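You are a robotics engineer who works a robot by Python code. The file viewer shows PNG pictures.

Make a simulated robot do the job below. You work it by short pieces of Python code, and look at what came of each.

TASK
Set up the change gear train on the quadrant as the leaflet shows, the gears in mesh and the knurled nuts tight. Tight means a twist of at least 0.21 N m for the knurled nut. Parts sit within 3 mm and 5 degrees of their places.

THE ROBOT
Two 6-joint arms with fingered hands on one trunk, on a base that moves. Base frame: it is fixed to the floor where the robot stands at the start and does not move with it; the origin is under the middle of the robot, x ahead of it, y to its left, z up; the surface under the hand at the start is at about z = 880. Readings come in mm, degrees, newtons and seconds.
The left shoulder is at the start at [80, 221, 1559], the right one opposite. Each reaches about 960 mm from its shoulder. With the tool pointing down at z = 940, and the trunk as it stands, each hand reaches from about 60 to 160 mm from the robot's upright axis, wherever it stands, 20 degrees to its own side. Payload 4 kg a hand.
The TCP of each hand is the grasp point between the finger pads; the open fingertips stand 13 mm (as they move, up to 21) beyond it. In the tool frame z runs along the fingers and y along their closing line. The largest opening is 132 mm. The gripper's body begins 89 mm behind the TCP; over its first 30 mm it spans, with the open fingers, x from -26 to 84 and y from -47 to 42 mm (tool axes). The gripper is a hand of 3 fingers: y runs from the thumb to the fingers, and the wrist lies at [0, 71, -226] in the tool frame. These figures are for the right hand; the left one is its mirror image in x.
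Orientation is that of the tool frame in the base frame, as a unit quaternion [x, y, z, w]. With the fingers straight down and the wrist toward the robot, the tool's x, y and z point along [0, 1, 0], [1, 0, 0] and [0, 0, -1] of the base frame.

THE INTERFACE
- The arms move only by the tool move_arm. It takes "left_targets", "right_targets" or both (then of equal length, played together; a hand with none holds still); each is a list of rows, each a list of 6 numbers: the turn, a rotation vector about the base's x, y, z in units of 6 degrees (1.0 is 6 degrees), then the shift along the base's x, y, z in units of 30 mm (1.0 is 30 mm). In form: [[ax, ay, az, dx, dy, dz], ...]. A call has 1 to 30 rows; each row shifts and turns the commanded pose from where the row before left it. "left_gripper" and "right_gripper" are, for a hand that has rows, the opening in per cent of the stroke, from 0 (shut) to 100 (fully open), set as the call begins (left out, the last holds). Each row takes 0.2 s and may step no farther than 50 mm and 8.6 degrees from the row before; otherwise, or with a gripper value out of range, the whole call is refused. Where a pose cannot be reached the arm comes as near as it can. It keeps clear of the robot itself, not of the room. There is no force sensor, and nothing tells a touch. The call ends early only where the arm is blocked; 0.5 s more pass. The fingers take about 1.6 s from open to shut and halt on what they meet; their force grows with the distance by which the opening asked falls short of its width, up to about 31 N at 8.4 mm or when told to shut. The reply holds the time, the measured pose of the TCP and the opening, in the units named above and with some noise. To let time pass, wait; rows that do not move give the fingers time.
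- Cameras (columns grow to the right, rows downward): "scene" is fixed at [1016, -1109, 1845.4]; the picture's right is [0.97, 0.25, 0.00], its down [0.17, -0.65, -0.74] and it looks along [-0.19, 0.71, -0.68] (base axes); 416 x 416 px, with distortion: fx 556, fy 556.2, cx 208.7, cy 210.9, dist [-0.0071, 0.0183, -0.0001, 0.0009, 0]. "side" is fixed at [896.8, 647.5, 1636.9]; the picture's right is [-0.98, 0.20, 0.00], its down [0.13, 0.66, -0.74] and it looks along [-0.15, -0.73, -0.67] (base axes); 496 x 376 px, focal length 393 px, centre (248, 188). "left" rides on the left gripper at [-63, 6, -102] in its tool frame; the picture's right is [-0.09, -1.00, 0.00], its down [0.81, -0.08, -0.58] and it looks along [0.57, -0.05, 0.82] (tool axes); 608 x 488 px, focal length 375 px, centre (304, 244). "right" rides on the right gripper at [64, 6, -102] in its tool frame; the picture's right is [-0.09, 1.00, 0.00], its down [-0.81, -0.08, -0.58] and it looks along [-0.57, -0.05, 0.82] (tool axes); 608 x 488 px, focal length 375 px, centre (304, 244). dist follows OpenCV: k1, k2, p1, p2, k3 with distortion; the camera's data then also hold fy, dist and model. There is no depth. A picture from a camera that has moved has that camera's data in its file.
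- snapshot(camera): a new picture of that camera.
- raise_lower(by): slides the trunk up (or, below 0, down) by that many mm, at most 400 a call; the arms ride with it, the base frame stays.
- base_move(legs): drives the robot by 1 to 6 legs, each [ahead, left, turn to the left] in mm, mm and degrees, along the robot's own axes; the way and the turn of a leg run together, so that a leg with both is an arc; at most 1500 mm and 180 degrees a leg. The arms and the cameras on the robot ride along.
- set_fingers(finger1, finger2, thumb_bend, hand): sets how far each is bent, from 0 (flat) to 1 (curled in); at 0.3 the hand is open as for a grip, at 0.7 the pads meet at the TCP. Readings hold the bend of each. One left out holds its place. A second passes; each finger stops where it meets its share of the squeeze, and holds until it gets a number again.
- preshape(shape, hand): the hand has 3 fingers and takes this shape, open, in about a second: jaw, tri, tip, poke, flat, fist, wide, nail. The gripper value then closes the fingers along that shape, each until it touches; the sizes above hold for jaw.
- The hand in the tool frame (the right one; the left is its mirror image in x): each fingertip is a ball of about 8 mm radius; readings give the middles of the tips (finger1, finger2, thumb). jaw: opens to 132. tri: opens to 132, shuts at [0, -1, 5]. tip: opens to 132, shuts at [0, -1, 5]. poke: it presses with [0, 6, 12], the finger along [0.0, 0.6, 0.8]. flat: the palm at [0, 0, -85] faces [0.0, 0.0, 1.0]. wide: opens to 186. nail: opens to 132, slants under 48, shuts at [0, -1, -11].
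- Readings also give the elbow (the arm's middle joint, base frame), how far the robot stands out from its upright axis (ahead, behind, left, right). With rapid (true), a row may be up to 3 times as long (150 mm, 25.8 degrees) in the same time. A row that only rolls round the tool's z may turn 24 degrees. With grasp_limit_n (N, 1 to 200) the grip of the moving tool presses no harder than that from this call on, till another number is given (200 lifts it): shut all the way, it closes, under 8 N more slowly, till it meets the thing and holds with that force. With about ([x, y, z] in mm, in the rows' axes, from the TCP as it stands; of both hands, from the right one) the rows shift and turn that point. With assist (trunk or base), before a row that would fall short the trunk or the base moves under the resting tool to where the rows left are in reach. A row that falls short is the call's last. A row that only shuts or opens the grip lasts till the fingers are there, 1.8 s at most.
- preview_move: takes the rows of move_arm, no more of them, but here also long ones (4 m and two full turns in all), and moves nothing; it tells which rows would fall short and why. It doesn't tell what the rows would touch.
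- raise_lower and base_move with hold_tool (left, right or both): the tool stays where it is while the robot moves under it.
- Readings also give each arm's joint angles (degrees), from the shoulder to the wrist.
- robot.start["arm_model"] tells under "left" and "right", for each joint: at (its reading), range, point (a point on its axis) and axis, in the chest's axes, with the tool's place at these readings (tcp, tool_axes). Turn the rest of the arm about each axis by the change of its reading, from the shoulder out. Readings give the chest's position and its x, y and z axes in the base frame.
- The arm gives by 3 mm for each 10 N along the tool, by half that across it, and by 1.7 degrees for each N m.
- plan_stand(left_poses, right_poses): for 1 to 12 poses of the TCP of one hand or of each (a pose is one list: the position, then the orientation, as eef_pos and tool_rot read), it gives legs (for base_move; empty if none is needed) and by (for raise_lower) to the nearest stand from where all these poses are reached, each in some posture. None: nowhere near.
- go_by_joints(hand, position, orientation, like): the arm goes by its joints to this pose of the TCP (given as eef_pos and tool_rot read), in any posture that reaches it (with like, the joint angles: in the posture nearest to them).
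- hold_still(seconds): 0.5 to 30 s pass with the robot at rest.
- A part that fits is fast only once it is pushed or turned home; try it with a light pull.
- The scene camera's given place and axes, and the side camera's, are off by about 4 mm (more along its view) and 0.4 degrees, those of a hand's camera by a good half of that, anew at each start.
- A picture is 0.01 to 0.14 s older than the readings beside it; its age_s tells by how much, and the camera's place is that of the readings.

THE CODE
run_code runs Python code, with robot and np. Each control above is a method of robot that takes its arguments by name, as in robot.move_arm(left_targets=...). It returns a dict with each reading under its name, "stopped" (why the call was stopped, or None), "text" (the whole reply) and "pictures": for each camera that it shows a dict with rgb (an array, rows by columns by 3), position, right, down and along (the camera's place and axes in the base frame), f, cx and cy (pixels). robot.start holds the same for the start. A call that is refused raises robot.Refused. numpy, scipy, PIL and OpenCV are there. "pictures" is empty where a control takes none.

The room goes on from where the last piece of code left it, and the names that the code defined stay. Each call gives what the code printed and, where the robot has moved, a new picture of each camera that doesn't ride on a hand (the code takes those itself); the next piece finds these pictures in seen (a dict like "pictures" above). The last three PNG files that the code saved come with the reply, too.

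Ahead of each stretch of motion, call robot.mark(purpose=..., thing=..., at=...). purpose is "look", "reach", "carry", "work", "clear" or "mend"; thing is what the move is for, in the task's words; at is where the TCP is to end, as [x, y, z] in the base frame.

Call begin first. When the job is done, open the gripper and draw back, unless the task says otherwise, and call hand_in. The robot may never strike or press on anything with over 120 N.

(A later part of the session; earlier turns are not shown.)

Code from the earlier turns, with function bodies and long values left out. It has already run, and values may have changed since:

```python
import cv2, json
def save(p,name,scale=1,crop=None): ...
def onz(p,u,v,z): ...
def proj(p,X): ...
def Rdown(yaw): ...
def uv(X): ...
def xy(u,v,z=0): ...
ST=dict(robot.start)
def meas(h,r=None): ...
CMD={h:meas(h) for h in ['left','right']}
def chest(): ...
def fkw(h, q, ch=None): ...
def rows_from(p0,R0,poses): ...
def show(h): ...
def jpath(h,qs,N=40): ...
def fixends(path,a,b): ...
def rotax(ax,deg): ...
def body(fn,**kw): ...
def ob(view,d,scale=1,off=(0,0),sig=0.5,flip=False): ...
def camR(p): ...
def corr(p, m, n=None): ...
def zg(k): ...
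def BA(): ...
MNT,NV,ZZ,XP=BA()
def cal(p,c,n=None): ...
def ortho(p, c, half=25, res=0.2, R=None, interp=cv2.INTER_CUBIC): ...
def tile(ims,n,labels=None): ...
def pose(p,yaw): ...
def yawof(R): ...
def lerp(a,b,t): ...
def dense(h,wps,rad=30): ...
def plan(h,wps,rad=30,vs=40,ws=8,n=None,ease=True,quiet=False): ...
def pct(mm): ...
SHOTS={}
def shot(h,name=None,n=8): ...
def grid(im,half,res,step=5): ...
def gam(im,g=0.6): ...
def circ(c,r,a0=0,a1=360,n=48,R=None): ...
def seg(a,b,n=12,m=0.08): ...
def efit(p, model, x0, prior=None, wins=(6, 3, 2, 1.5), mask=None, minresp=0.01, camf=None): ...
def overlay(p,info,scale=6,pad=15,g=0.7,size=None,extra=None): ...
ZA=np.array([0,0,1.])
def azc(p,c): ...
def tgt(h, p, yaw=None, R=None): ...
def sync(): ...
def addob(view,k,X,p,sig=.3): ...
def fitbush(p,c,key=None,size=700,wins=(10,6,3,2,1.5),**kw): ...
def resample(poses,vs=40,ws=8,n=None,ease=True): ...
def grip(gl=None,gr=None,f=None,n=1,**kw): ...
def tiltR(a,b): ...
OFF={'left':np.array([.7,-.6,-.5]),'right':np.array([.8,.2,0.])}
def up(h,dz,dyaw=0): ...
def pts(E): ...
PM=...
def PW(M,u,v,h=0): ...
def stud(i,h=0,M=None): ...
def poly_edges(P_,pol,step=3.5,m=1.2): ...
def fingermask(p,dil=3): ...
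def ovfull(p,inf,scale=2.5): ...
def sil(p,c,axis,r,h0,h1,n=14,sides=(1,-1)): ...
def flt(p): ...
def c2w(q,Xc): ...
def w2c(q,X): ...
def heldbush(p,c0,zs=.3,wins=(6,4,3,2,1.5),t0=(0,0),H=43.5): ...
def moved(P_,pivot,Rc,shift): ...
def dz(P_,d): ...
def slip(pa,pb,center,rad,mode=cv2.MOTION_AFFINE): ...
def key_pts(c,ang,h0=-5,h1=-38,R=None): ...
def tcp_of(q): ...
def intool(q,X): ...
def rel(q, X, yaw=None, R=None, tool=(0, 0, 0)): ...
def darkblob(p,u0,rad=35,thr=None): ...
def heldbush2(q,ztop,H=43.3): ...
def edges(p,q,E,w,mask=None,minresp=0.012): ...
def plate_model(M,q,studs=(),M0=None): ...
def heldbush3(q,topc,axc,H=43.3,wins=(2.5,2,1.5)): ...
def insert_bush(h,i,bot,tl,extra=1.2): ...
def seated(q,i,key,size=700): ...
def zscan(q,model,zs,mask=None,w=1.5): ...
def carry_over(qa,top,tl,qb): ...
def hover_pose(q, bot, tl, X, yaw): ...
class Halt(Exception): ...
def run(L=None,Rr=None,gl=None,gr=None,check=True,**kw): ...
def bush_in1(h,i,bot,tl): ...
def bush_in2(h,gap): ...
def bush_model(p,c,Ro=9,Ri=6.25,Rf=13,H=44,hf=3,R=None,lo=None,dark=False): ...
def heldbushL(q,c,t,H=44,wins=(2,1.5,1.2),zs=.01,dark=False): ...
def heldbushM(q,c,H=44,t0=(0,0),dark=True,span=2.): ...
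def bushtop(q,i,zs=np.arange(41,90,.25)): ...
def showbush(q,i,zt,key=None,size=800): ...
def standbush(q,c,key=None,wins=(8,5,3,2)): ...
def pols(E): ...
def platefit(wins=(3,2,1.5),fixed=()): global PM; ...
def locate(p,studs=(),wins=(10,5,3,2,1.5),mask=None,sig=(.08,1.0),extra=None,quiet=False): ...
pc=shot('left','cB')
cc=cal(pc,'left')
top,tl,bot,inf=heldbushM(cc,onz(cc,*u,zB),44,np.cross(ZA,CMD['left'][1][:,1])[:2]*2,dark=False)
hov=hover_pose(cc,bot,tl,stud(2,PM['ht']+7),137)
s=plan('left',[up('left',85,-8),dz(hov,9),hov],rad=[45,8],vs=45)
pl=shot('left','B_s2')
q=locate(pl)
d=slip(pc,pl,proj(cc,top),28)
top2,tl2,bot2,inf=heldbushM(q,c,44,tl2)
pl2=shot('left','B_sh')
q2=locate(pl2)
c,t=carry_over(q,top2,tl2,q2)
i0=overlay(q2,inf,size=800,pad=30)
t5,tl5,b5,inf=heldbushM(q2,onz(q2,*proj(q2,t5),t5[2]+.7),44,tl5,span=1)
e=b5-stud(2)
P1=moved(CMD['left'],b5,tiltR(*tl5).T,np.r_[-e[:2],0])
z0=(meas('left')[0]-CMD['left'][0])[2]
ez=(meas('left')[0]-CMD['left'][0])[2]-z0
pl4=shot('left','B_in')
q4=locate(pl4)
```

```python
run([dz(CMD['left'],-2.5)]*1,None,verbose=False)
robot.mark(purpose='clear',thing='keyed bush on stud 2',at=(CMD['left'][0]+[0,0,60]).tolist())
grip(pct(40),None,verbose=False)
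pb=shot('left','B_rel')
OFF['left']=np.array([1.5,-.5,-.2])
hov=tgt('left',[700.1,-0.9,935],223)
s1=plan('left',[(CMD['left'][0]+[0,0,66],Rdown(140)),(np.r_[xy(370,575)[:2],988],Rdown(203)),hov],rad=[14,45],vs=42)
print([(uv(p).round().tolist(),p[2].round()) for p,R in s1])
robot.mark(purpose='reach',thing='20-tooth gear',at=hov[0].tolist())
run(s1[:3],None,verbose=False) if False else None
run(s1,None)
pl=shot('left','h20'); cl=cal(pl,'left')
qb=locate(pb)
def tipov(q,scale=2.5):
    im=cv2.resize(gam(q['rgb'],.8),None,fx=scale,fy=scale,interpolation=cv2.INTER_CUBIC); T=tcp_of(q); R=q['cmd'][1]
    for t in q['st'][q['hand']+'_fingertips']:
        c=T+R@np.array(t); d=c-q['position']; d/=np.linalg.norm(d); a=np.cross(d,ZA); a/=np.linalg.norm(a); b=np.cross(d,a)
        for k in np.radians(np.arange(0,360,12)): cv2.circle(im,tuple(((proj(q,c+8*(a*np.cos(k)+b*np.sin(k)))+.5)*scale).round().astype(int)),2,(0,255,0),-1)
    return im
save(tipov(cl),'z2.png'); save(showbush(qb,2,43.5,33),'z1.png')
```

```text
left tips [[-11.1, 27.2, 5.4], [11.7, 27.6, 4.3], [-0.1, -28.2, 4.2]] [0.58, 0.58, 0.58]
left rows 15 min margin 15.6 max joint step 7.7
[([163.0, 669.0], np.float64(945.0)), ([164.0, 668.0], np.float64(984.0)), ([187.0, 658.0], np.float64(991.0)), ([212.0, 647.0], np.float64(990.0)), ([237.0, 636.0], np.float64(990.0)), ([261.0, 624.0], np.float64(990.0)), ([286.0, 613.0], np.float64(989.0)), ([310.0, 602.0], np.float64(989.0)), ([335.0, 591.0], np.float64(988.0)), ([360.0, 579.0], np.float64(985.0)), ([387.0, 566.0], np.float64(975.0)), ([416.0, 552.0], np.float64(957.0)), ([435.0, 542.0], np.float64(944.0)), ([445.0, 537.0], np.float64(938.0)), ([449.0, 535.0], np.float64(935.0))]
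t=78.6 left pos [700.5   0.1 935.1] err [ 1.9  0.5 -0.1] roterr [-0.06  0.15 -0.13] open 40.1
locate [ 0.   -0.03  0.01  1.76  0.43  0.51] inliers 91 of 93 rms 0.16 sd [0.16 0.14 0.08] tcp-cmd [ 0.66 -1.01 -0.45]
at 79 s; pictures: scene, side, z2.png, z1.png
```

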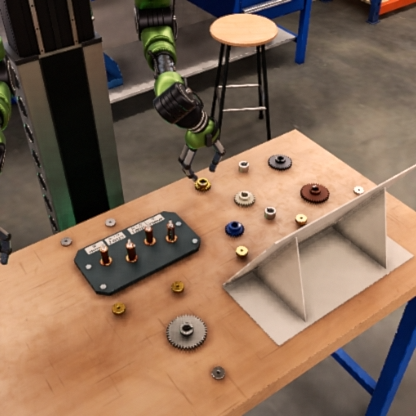

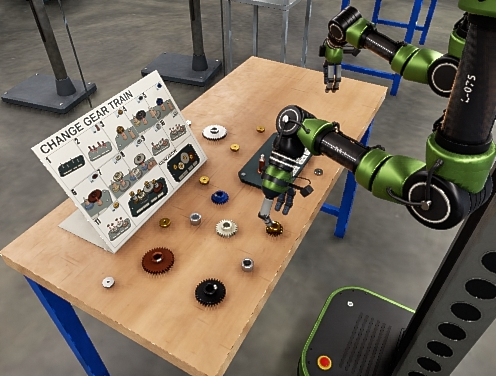

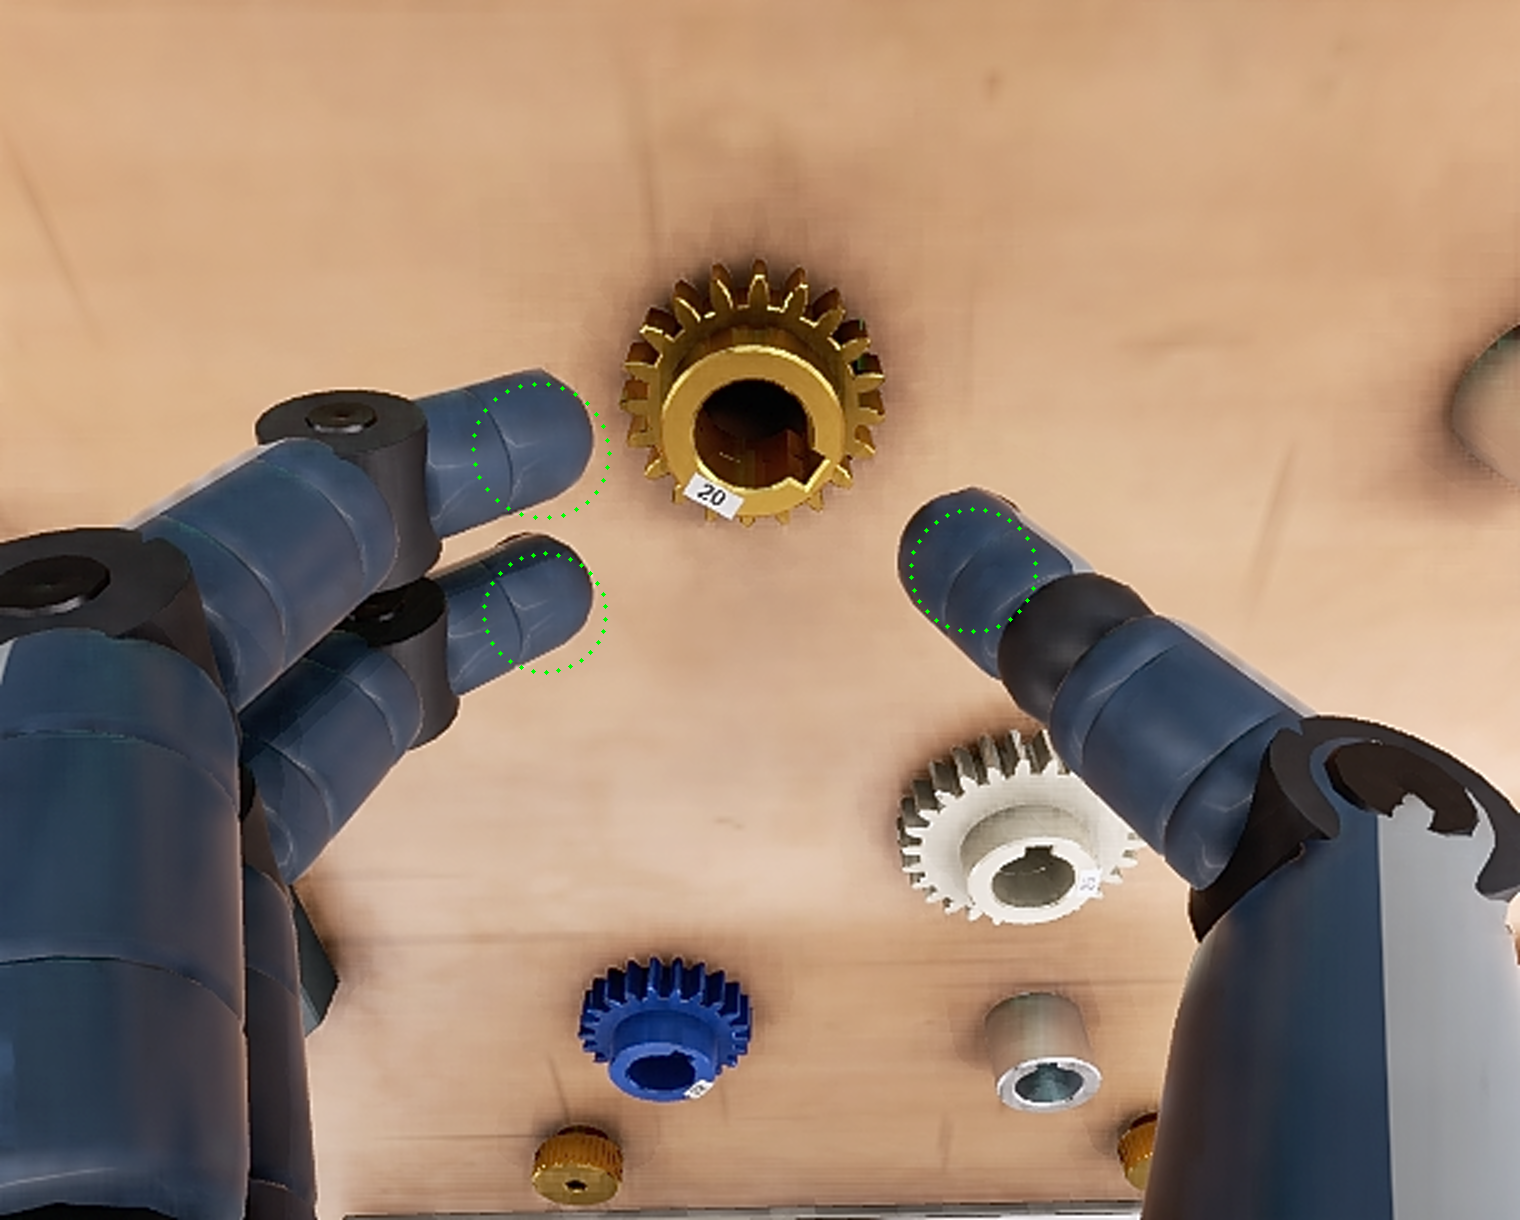

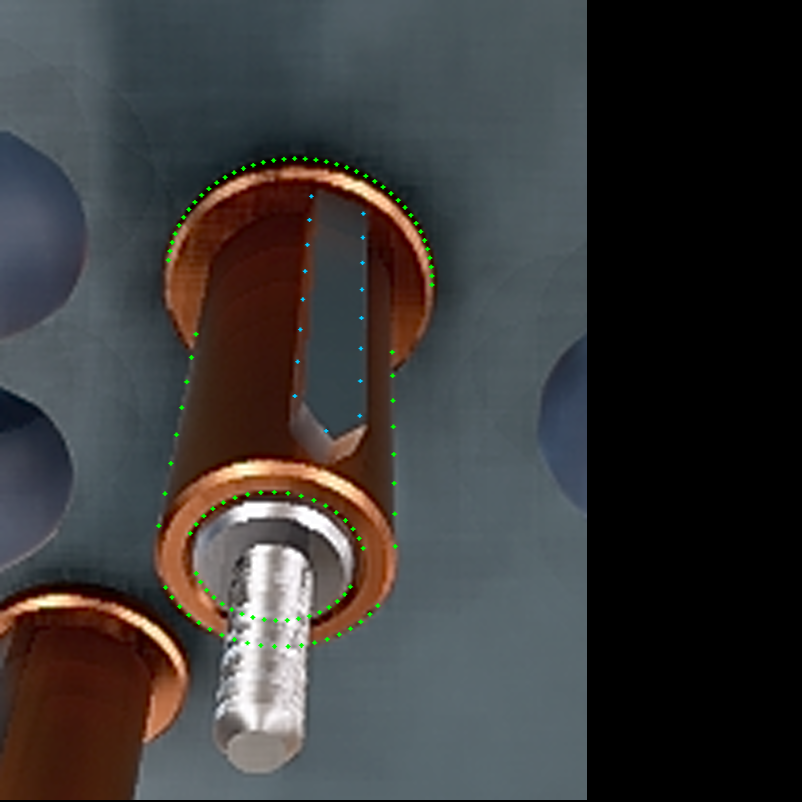

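```python
GP=dict(ht=10.,hh=20.,Rh=14.5,Rb=9.3,kw=2.9,kr=12.2,t0=1.35,t1=0.65,tm=1.55)
def frame(ang,tl=(0,0)): return tiltR(*tl)@rotax(ZA,ang)
def tooth_edges(c,R,N,ph,G,z):
    k=np.arange(N); out=[]
    rs=np.array([N-1.3,N-.1,N+1.2]); hw=np.array([G['tm'],G['t0'],G['t1']]); sl=np.gradient(hw,rs)
    for sgn in (1,-1):
        a=np.radians(ph)+2*np.pi*k/N; e=np.stack([np.cos(a),np.sin(a),0*a],1); t=np.stack([-np.sin(a),np.cos(a),0*a],1)
        for r,w,s in zip(rs,hw,sl):
            Pp=e*r+t*w*sgn+ZA*z; T=-(e+t*s*sgn)*sgn; out.append((c+Pp@R.T,(T/np.linalg.norm(T,axis=1,keepdims=True))@R.T))
    return np.concatenate([o[0] for o in out]),np.concatenate([o[1] for o in out])
def visible(q,Pp,c,R,Rh,z0,z1):
    # not hidden behind the hub
    o=R.T@(q['position']-c); L=(Pp-c)@R; vis=np.ones(len(L),bool)
    for z in np.linspace(z0,z1,4):
        s=(z-L[:,2])/(o[2]-L[:,2]); X=L+(o-L)*s[:,None]; vis&=(np.hypot(X[:,0],X[:,1])>Rh+.8)|(s<0)
    return vis
def gear_model(q,c,ang,N,ph=0,tl=(0,0),G=None,vis=None,hub=True):
    # c: centre of the gear's underside; ang: keyway direction; ph: first tooth relative to keyway
    G=G or GP; R=frame(ang,tl); E=[]
    if N:
        Pp,T=tooth_edges(c,R,N,ph,G,G['ht']-.25)
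        if vis is not None: Pp,T=Pp[vis],T[vis]
        E.append((Pp,T,0))
    if hub:
        top=c+R[:,2]*G['hh']; a=azc(q,c)-ang
        def arcs(r,dzz,pol,a0,a1,n):
            p_,t_=circ(top-R[:,2]*dzz,r,a0,a1,n,R); return (p_,t_,pol)
        E.append(arcs(G['Rb']+.7,0,1,a-60,a+60,14)); E.append(arcs(G['Rb'],.75,1,a+120,a+240,14))
        E.append(arcs(G['Rh'],.75,0,a+120,a+240,14)); E.append(arcs(G['Rh'],.75,0,a-60,a+60,14))
        for s in (1,-1): E.append(seg(top+R@[9.9,s*(G['kw']+.3),-.3],top+R@[G['kr'],s*(G['kw']+.3),-.3],4,0)[:2]+(0,))
    return E
def gvis(q,c,ang,N,ph=0,tl=(0,0)):
    R=frame(ang,tl); return visible(q,tooth_edges(c,R,N,ph,GP,GP['ht'])[0],c,R,GP['Rh'],GP['ht'],GP['hh'])
def score(q,E,mask=None,w=1.5):
    T=edges(q,q,E,w,mask); r=((proj(q,pts(E))-T[0])*T[1]).sum(1); return (T[2]**2*np.exp(-.5*(r/.6)**2)).sum()
cw=cal(SHOTS['waitA'],'left'); chA=cal(SHOTS['hA'],'left')
ims=[grid(gam(ortho(cl,np.array([700.1,-.9,890]),25,.06),.7),25,.06),grid(gam(ortho(cl,np.array([700.1,-.9,900]),25,.06),.7),25,.06),]
save(tile(ims,2),'z1.png'); save(grid(gam(ortho(cw,np.r_[XP['g32'][:2],890],40,.07),.5),40,.07),'z2.png')
```

```text
at 79 s; pictures: z1.png, z2.png
```

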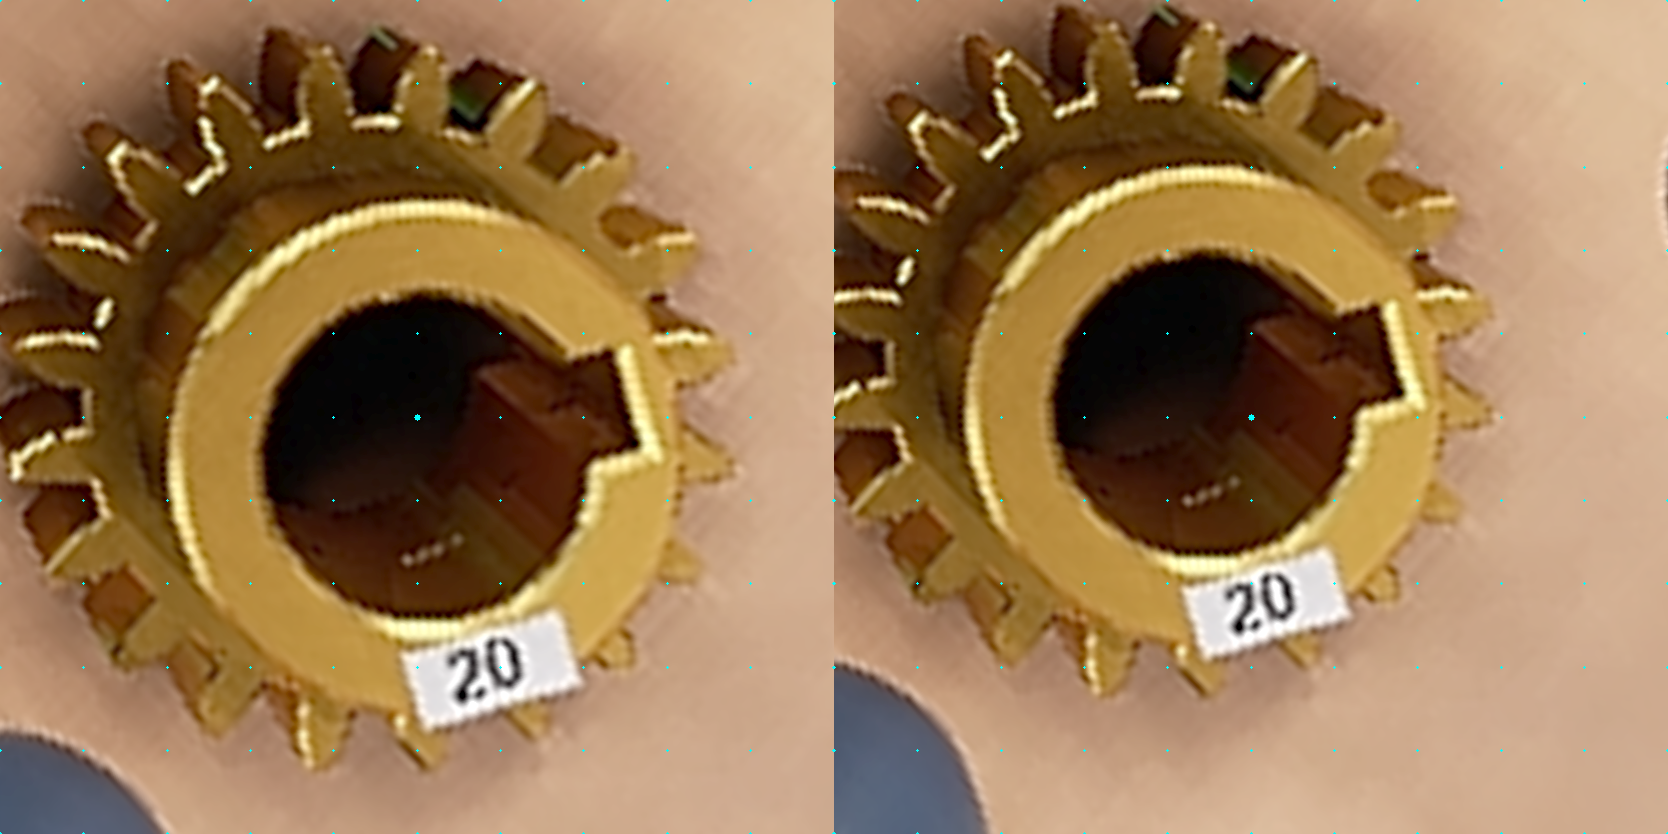

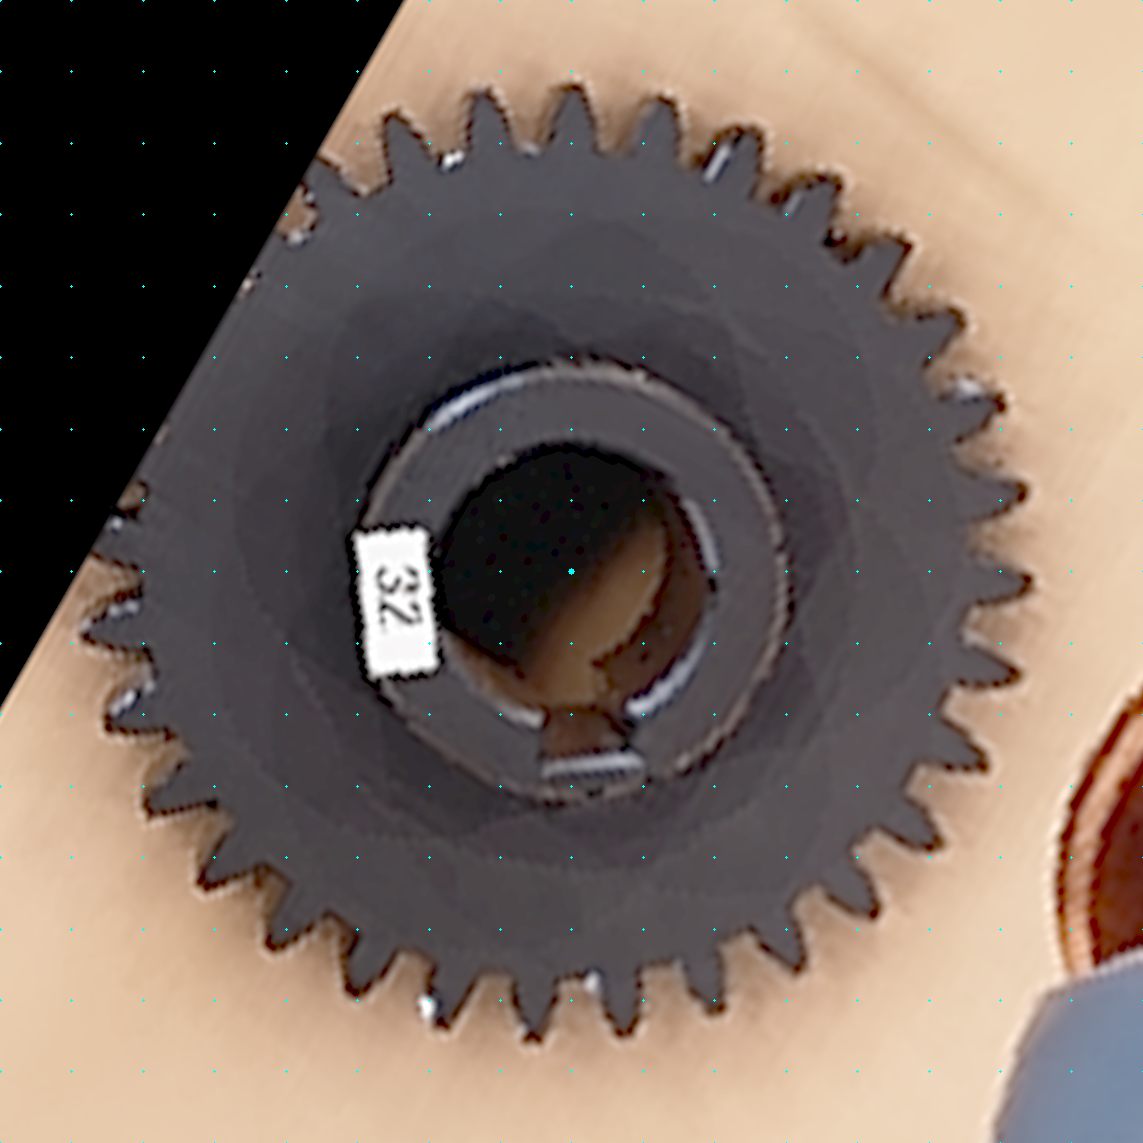

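```python
GP.update(Rh=15.,tw=5.1,ti=9.7,to=14.6,kr=12.3)
def gear_model(q,c,ang,N,ph=0,tl=(0,0),G=None,vis=None,hub=True,tag=True,tagpol=-1):
    G=G or GP; R=frame(ang,tl); E=[]
    if N:
        Pp,T=tooth_edges(c,R,N,ph,G,G['ht']-.25)
        if vis is not None: Pp,T=Pp[vis],T[vis]
        E.append((Pp,T,0))
    top=c+R[:,2]*G['hh']
    if hub:
        a=azc(q,c)-ang
        def arcs(r,dzz,pol,a0,a1,n):
            p_,t_=circ(top-R[:,2]*dzz,r,a0,a1,n,R); return (p_,t_,pol)
        E.append(arcs(G['Rb']+.7,0,1,a-60,a+60,14)); E.append(arcs(G['Rb'],.75,1,a+120,a+240,14))
        E.append(arcs(G['Rh'],.75,0,a+120,a+240,14)); E.append(arcs(G['Rh'],.75,-1,a-60,a+60,14))
        for s in (1,-1): E.append(seg(top+R@[9.9,s*(G['kw']+.3),-.3],top+R@[G['kr'],s*(G['kw']+.3),-.3],4,0)[:2]+(0,))
    if tag and N:
        C=[top+R@[x,y,.15] for x,y in ((-G['tw'],-G['to']),(G['tw'],-G['to']),(G['tw'],-G['ti']),(-G['tw'],-G['ti']))]
        for j in range(4): E.append(seg(C[j],C[(j+1)%4],5 if j%2 else 12,.1)+(tagpol,))
    return E
def gsearch(q,c,ang,N,ph=None,tl=(0,0),rng=3.,mask=None,angs=(0,)):
    # coarse search: centre by hub and tag, then tooth phase
    best=max(((score(q,gear_model(q,c+[dx,dy,0],ang+da,N,0,tl)[1:],mask),dx,dy,da) for dx in np.arange(-rng,rng+.01,.5) for dy in np.arange(-rng,rng+.01,.5) for da in angs))
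    c=c+[best[1],best[2],0]; ang=ang+best[3]
    if ph is None:
        ps=np.arange(-180/N,180/N,.5); v=gvis(q,c,ang,N); ph=ps[np.argmax([score(q,gear_model(q,c,ang,N,p,tl,vis=v,hub=False,tag=False),mask) for p in ps])]
    return c,ang,ph
ims=[]
for q_,c,ang,N in [(cl,np.array([697.7,-.2,880.]),14,20),(cw,np.r_[XP['g32'][:2]+[-1,.7],880.],-84.6,32),(chA,np.r_[XP['g32'][:2],880.],-84.6,32)]:
    c,ang,ph=gsearch(q_,c,ang,N,rng=2.5); v=gvis(q_,c,ang,N,ph); ks=['hh','Rh','Rb','kw','t0','t1','tm','tw','ti','to']
    x,inf=efit(q_,lambda x:gear_model(q_,x[:3],x[3],N,x[4],G=dict(GP,**dict(zip(ks,x[5:]))),vis=v),np.r_[c,ang,ph,[GP[k] for k in ks]],wins=(2.5,2,1.5,1.2),prior=np.r_[3,3,3,4,4,1.,[.4]*9])
    print(N,x[:5],dict(zip(ks,x[5:].round(2).tolist())),round(inf['frac'],2),round(inf['rms'],2)); ims.append(overlay(q_,inf,size=900,pad=6))
save(tile(ims,2),'z1.png')
```

```text
20 [698.15  -0.99 878.16  15.86  -6.82] {'hh': 20.51, 'Rh': 14.68, 'Rb': 9.15, 'kw': 3.14, 't0': 1.51, 't1': 1.13, 'tm': 1.64, 'tw': 4.61, 'ti': 9.87, 'to': 14.19} 0.88 0.25
32 [883.43 152.66 878.39 -84.54   3.25] {'hh': 20.43, 'Rh': 14.53, 'Rb': 9.02, 'kw': 2.92, 't0': 1.42, 't1': 0.92, 'tm': 1.74, 'tw': 4.64, 'ti': 9.6, 'to': 14.12} 0.79 0.21
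32 [882.89 151.45 879.39 -84.35   2.96] {'hh': 20.31, 'Rh': 14.58, 'Rb': 9.25, 'kw': 3.08, 't0': 1.54, 't1': 1.1, 'tm': 1.71, 'tw': 4.64, 'ti': 9.76, 'to': 14.14} 0.64 0.24
at 79 s; pictures: z1.png
```

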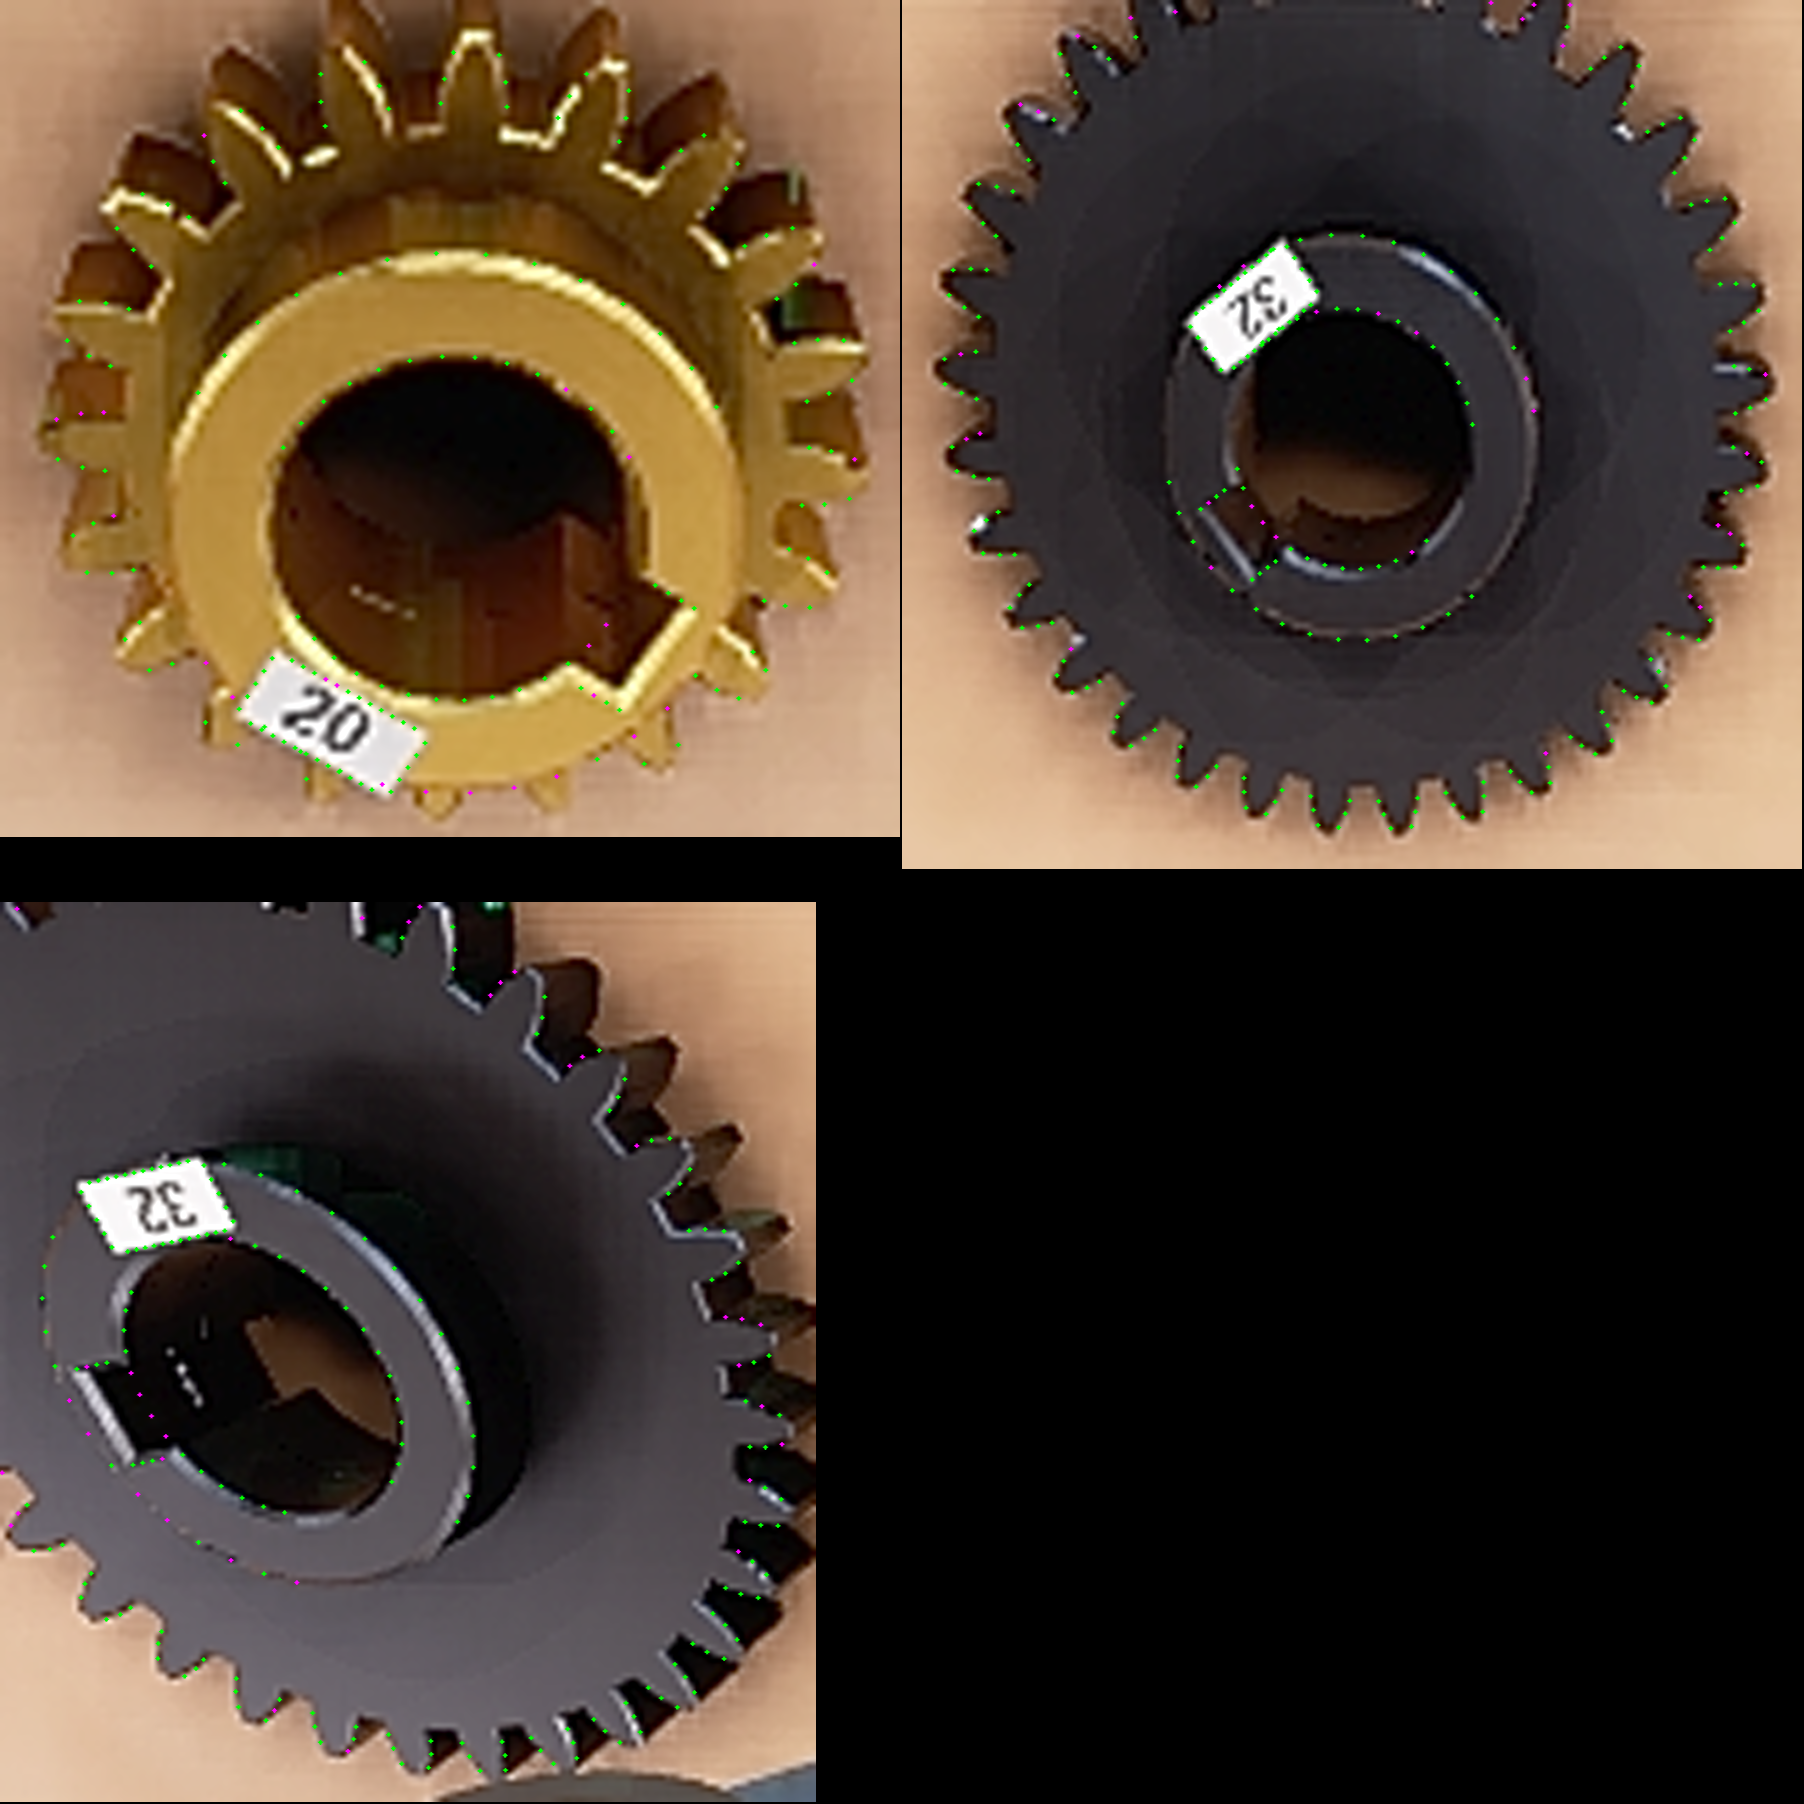

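```python
GP.update(ht=9.6,hh=20.,Rh=14.6,Rb=9.15,kw=3.05,t0=1.48,t1=1.03,tm=1.7,tw=4.63,ti=9.75,to=14.15)
PH={20:-7.0,32:3.1,22:7.73,36:0.,26:6.15,40:-2.5}
def gfit(q,c,ang,N,tl=(0,0),free=(3,3,3,4,.01,.01,.01),wins=(2.5,2,1.5,1.2),mask=None,size=800,quiet=False):
    m=fingermask(q,3) if mask is None and N!=22 else mask
    v=gvis(q,c,ang,N,PH[N],tl) if N else None; tp=0 if N in (26,40) else -1
    x,inf=efit(q,lambda x:gear_model(q,x[:3],x[3],N,x[4],x[5:7],vis=v,tagpol=tp),np.r_[c,ang,PH.get(N,0),tl],wins=wins,prior=np.array(free,float),mask=m)
    if not quiet: print('gear',N,'c',x[:3],'key',round(x[3],1),'ph',round(x[4],2),'tilt',x[5:7],'frac',round(inf['frac'],2),'rms',round(inf['rms'],2),'in tool',intool(q,x[:3]))
    return dict(c=x[:3],ang=x[3],ph=x[4],tl=x[5:7],N=N,q=q,inf=inf,im=overlay(q,inf,size=size,pad=14))
G=gfit(cl,np.array([698.1,-1,878.5]),15.9,20)
g=rel(cl,G['c']+[0,0,13.8],223,tool=(-.8,1.5,0)); print(g[0])
robot.mark(purpose='reach',thing='20-tooth gear',at=g[0].tolist())
P0=CMD['left']
run([dz(P0,-3),lerp(P0,g,.25),(np.r_[g[0][:2],g[0][2]+20],g[1]),dz(g,10),dz(g,3),g,g],None,gl=pct(60))
pg=shot('left','g20'); cg=cal(pg,'left'); G1=gfit(cg,G['c'],G['ang'],20,wins=(5,3,2,1.5,1.2))
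save(tipov(cg),'z2.png'); save(G1['im'],'z1.png'); print(ST['left_fingertips'])
```

```text
gear 20 c [697.93  -0.8  879.27] key 16.0 ph -7.0 tilt [-0.  0.] frac 0.86 rms 0.25 in tool [-1.39  0.98 56.53]
[698.58   0.38 892.47]
t=80.2 left pos [698.3  -0.9 893.3] err [-0.28 -1.28  0.83] roterr [-0.21  0.09 -0.29] open 59.9
gear 20 c [700.17   0.35 877.72] key 16.1 ph -7.0 tilt [-0. -0.] frac 0.85 rms 0.25 in tool [-0.86  0.34 15.08]
[[-12.2, 36.7, 5.7], [11.8, 37.1, 5.3], [0.3, -38.7, 4.1]]
at 80 s; pictures: scene, side, z2.png, z1.png
```

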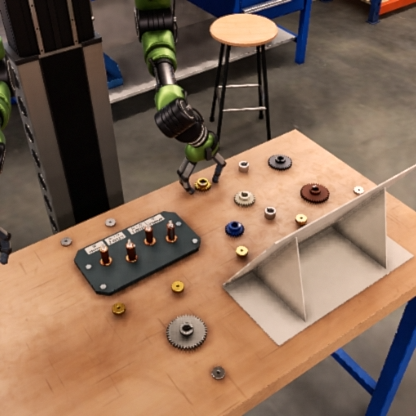

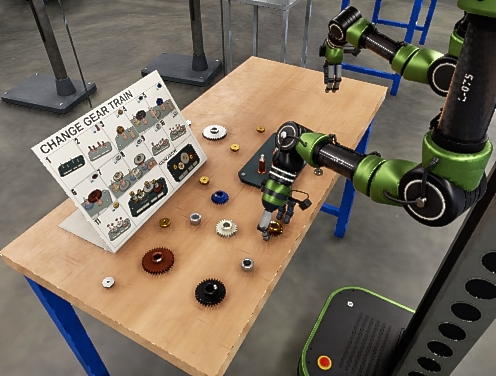

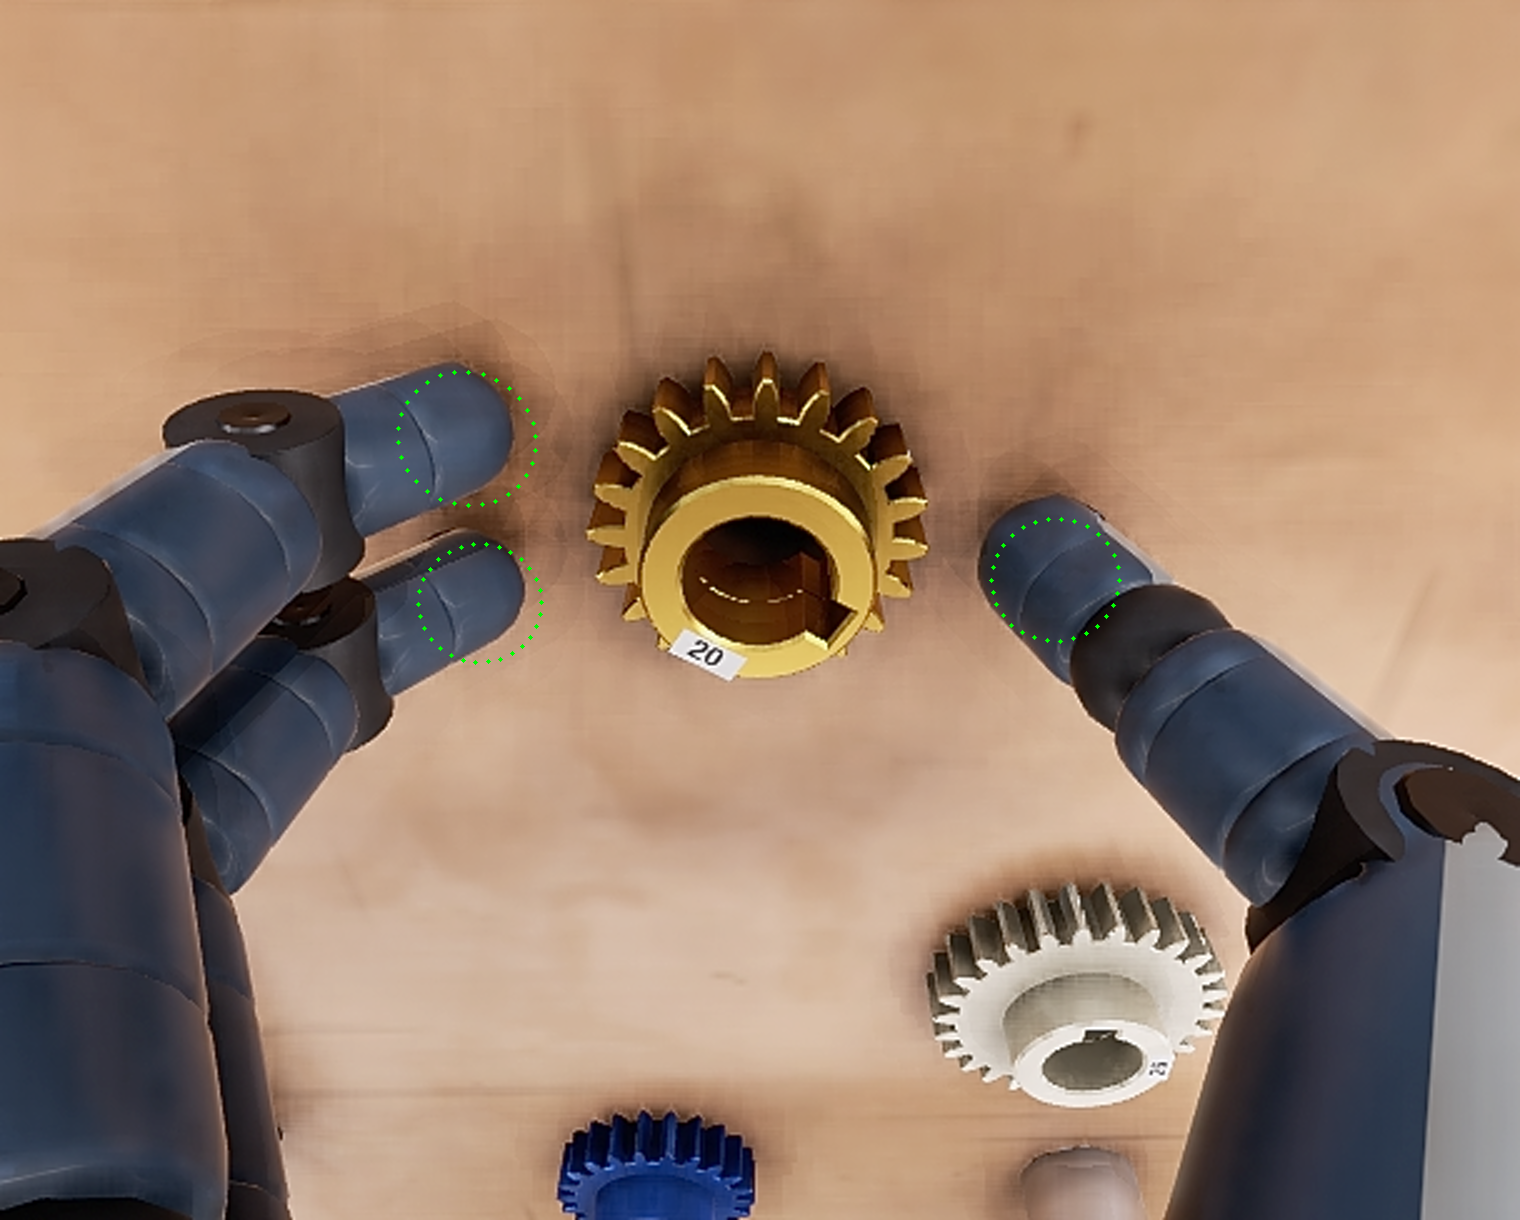

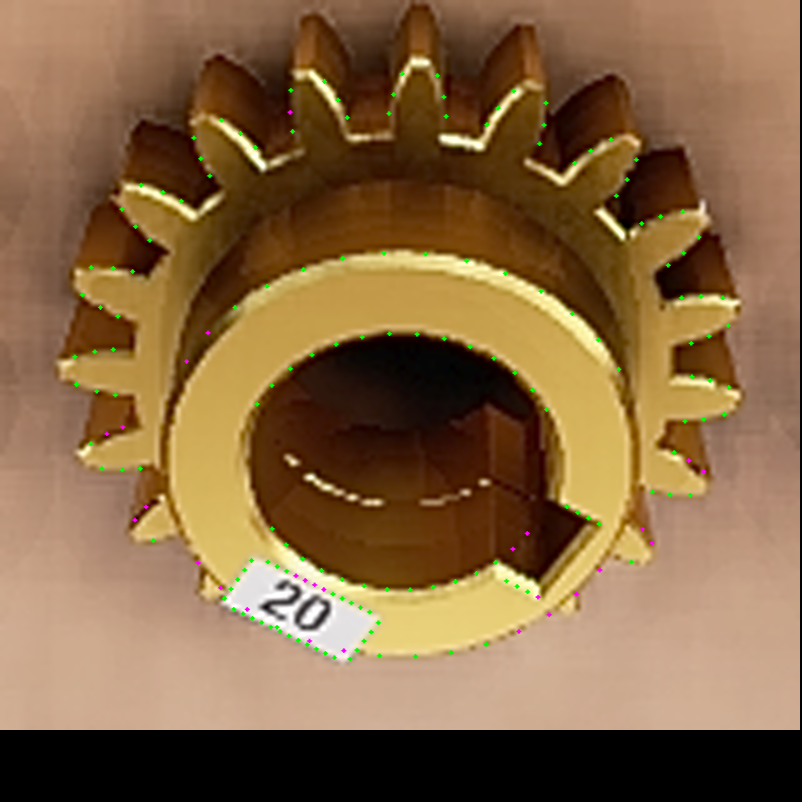

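```python
P0=CMD['left']; P1=(P0[0]+P0[1]@[0,-.8,2.0],P0[1])
run([P1,P1],None)
pg2=shot('left','g20b'); cg2=cal(pg2,'left'); G2=gfit(cg2,c2w(cg2,w2c(cg,G1['c']))+[0,0,1.5],G1['ang'],20,wins=(4,3,2,1.5,1.2)); print(ST['left_fingertips'])
print('finger shift',slip(pg,pg2,(180,175),22),slip(pg,pg2,(420,225),22))
grip(0,None,f=20)
pc=shot('left','c20'); cc=cal(pc,'left'); c,ang,_=gsearch(cc,G2['c'],G2['ang'],20,PH[20],rng=2.5,angs=(-4,0,4),mask=fingermask(cc))
G3=gfit(cc,c,ang,20,free=(3,3,1,4,.01,1,1))
save(tile([G2['im'],G3['im']],2),'z1.png')
```

```text
t=80.7 left pos [698.8  -0.6 893.6] err [-0.36 -1.53  3.13] roterr [ 0.    0.   -0.18] open 59.7
gear 20 c [698.26   1.19 877.55] key 16.1 ph -7.0 tilt [-0.  0.] frac 0.87 rms 0.26 in tool [-0.89  0.46 15.15]
[[-11.9, 38.4, 4.9], [12.1, 38.4, 4.1], [0.3, -38.7, 4.1]]
finger shift (array([-1.3 , -0.36]), 0.99232017993927, 0.979) (array([-1.81, -0.72]), 0.9883846044540405, 0.981)
t=81.6 left pos [700.8  -1.  895. ] err [ 1.64 -1.93  4.53] roterr [-0.11  0.05  0.33] open 53.6
left tips [[-11.7, 34.2, 5.0], [12.0, 33.3, 5.0], [0.2, -37.7, 4.8]] [0.54, 0.55, 0.53]
gear 20 c [698.64  -0.04 878.17] key 15.9 ph -7.0 tilt [-0.34  0.09] frac 0.89 rms 0.27 in tool [-1.81  0.31 15.43]
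at 82 s; pictures: scene, side, z1.png
```

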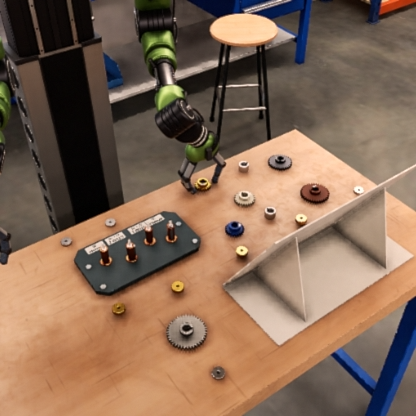

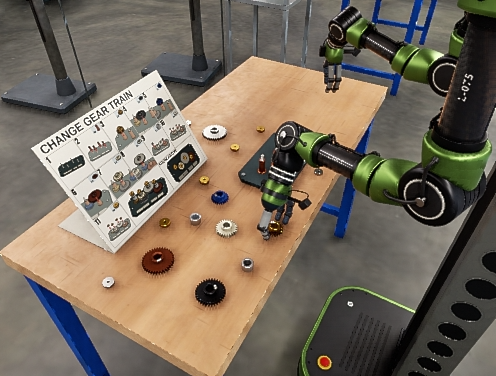

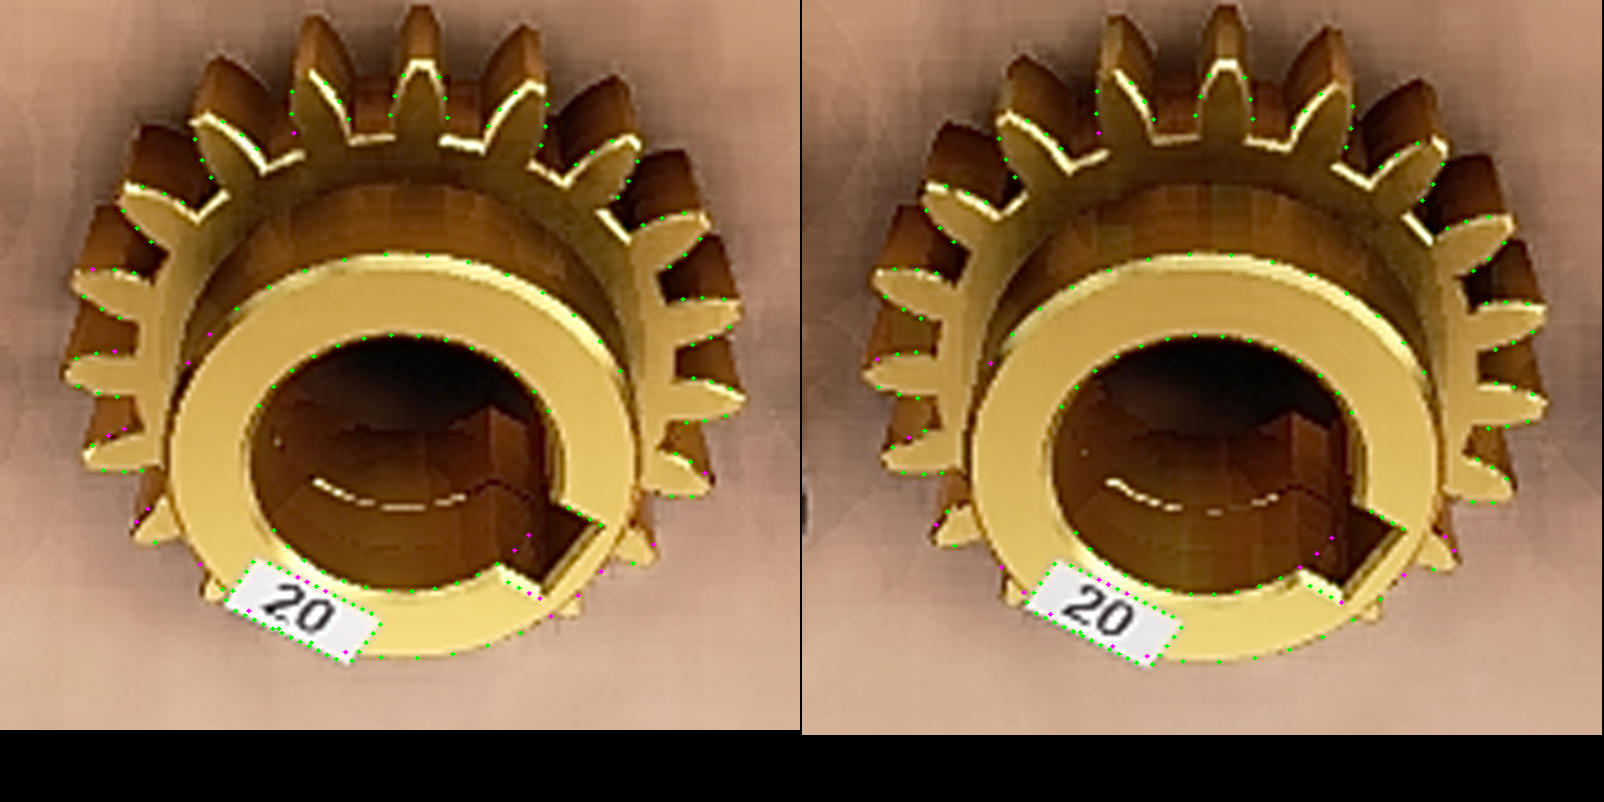

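```python
robot.mark(purpose='mend',thing='20-tooth gear, fingertips stalled on the bench',at=dz(CMD['left'],3.6)[0].tolist())
P1=dz(CMD['left'],3.6)
run([P1,P1,P1],None,gl=0); print(ST['left_fingertips'])
pc=shot('left','c20'); cc=cal(pc,'left'); c,ang,_=gsearch(cc,G2['c']+[0,0,.5],G2['ang'],20,PH[20],rng=2.5,angs=(-4,0,4),mask=fingermask(cc))
G3=gfit(cc,c,ang,20,free=(3,3,1,4,.01,1,1))
save(G3['im'],'z1.png'); save(tipov(cc,2),'z2.png')
```

```text
t=82.9 left pos [700.8  -0.7 895. ] err [ 1.64 -1.63  0.93] roterr [-0.3  -0.12  0.12] open 47.3
[[-11.9, 33.4, 4.2], [12.5, 20.9, 4.6], [0.2, -37.7, 4.8]]
gear 20 c [698.6    4.02 878.38] key 20.0 ph -7.0 tilt [1.06 1.89] frac 0.36 rms 0.36 in tool [-4.36 -2.16 15.23]
at 83 s; pictures: scene, side, z1.png, z2.png
```

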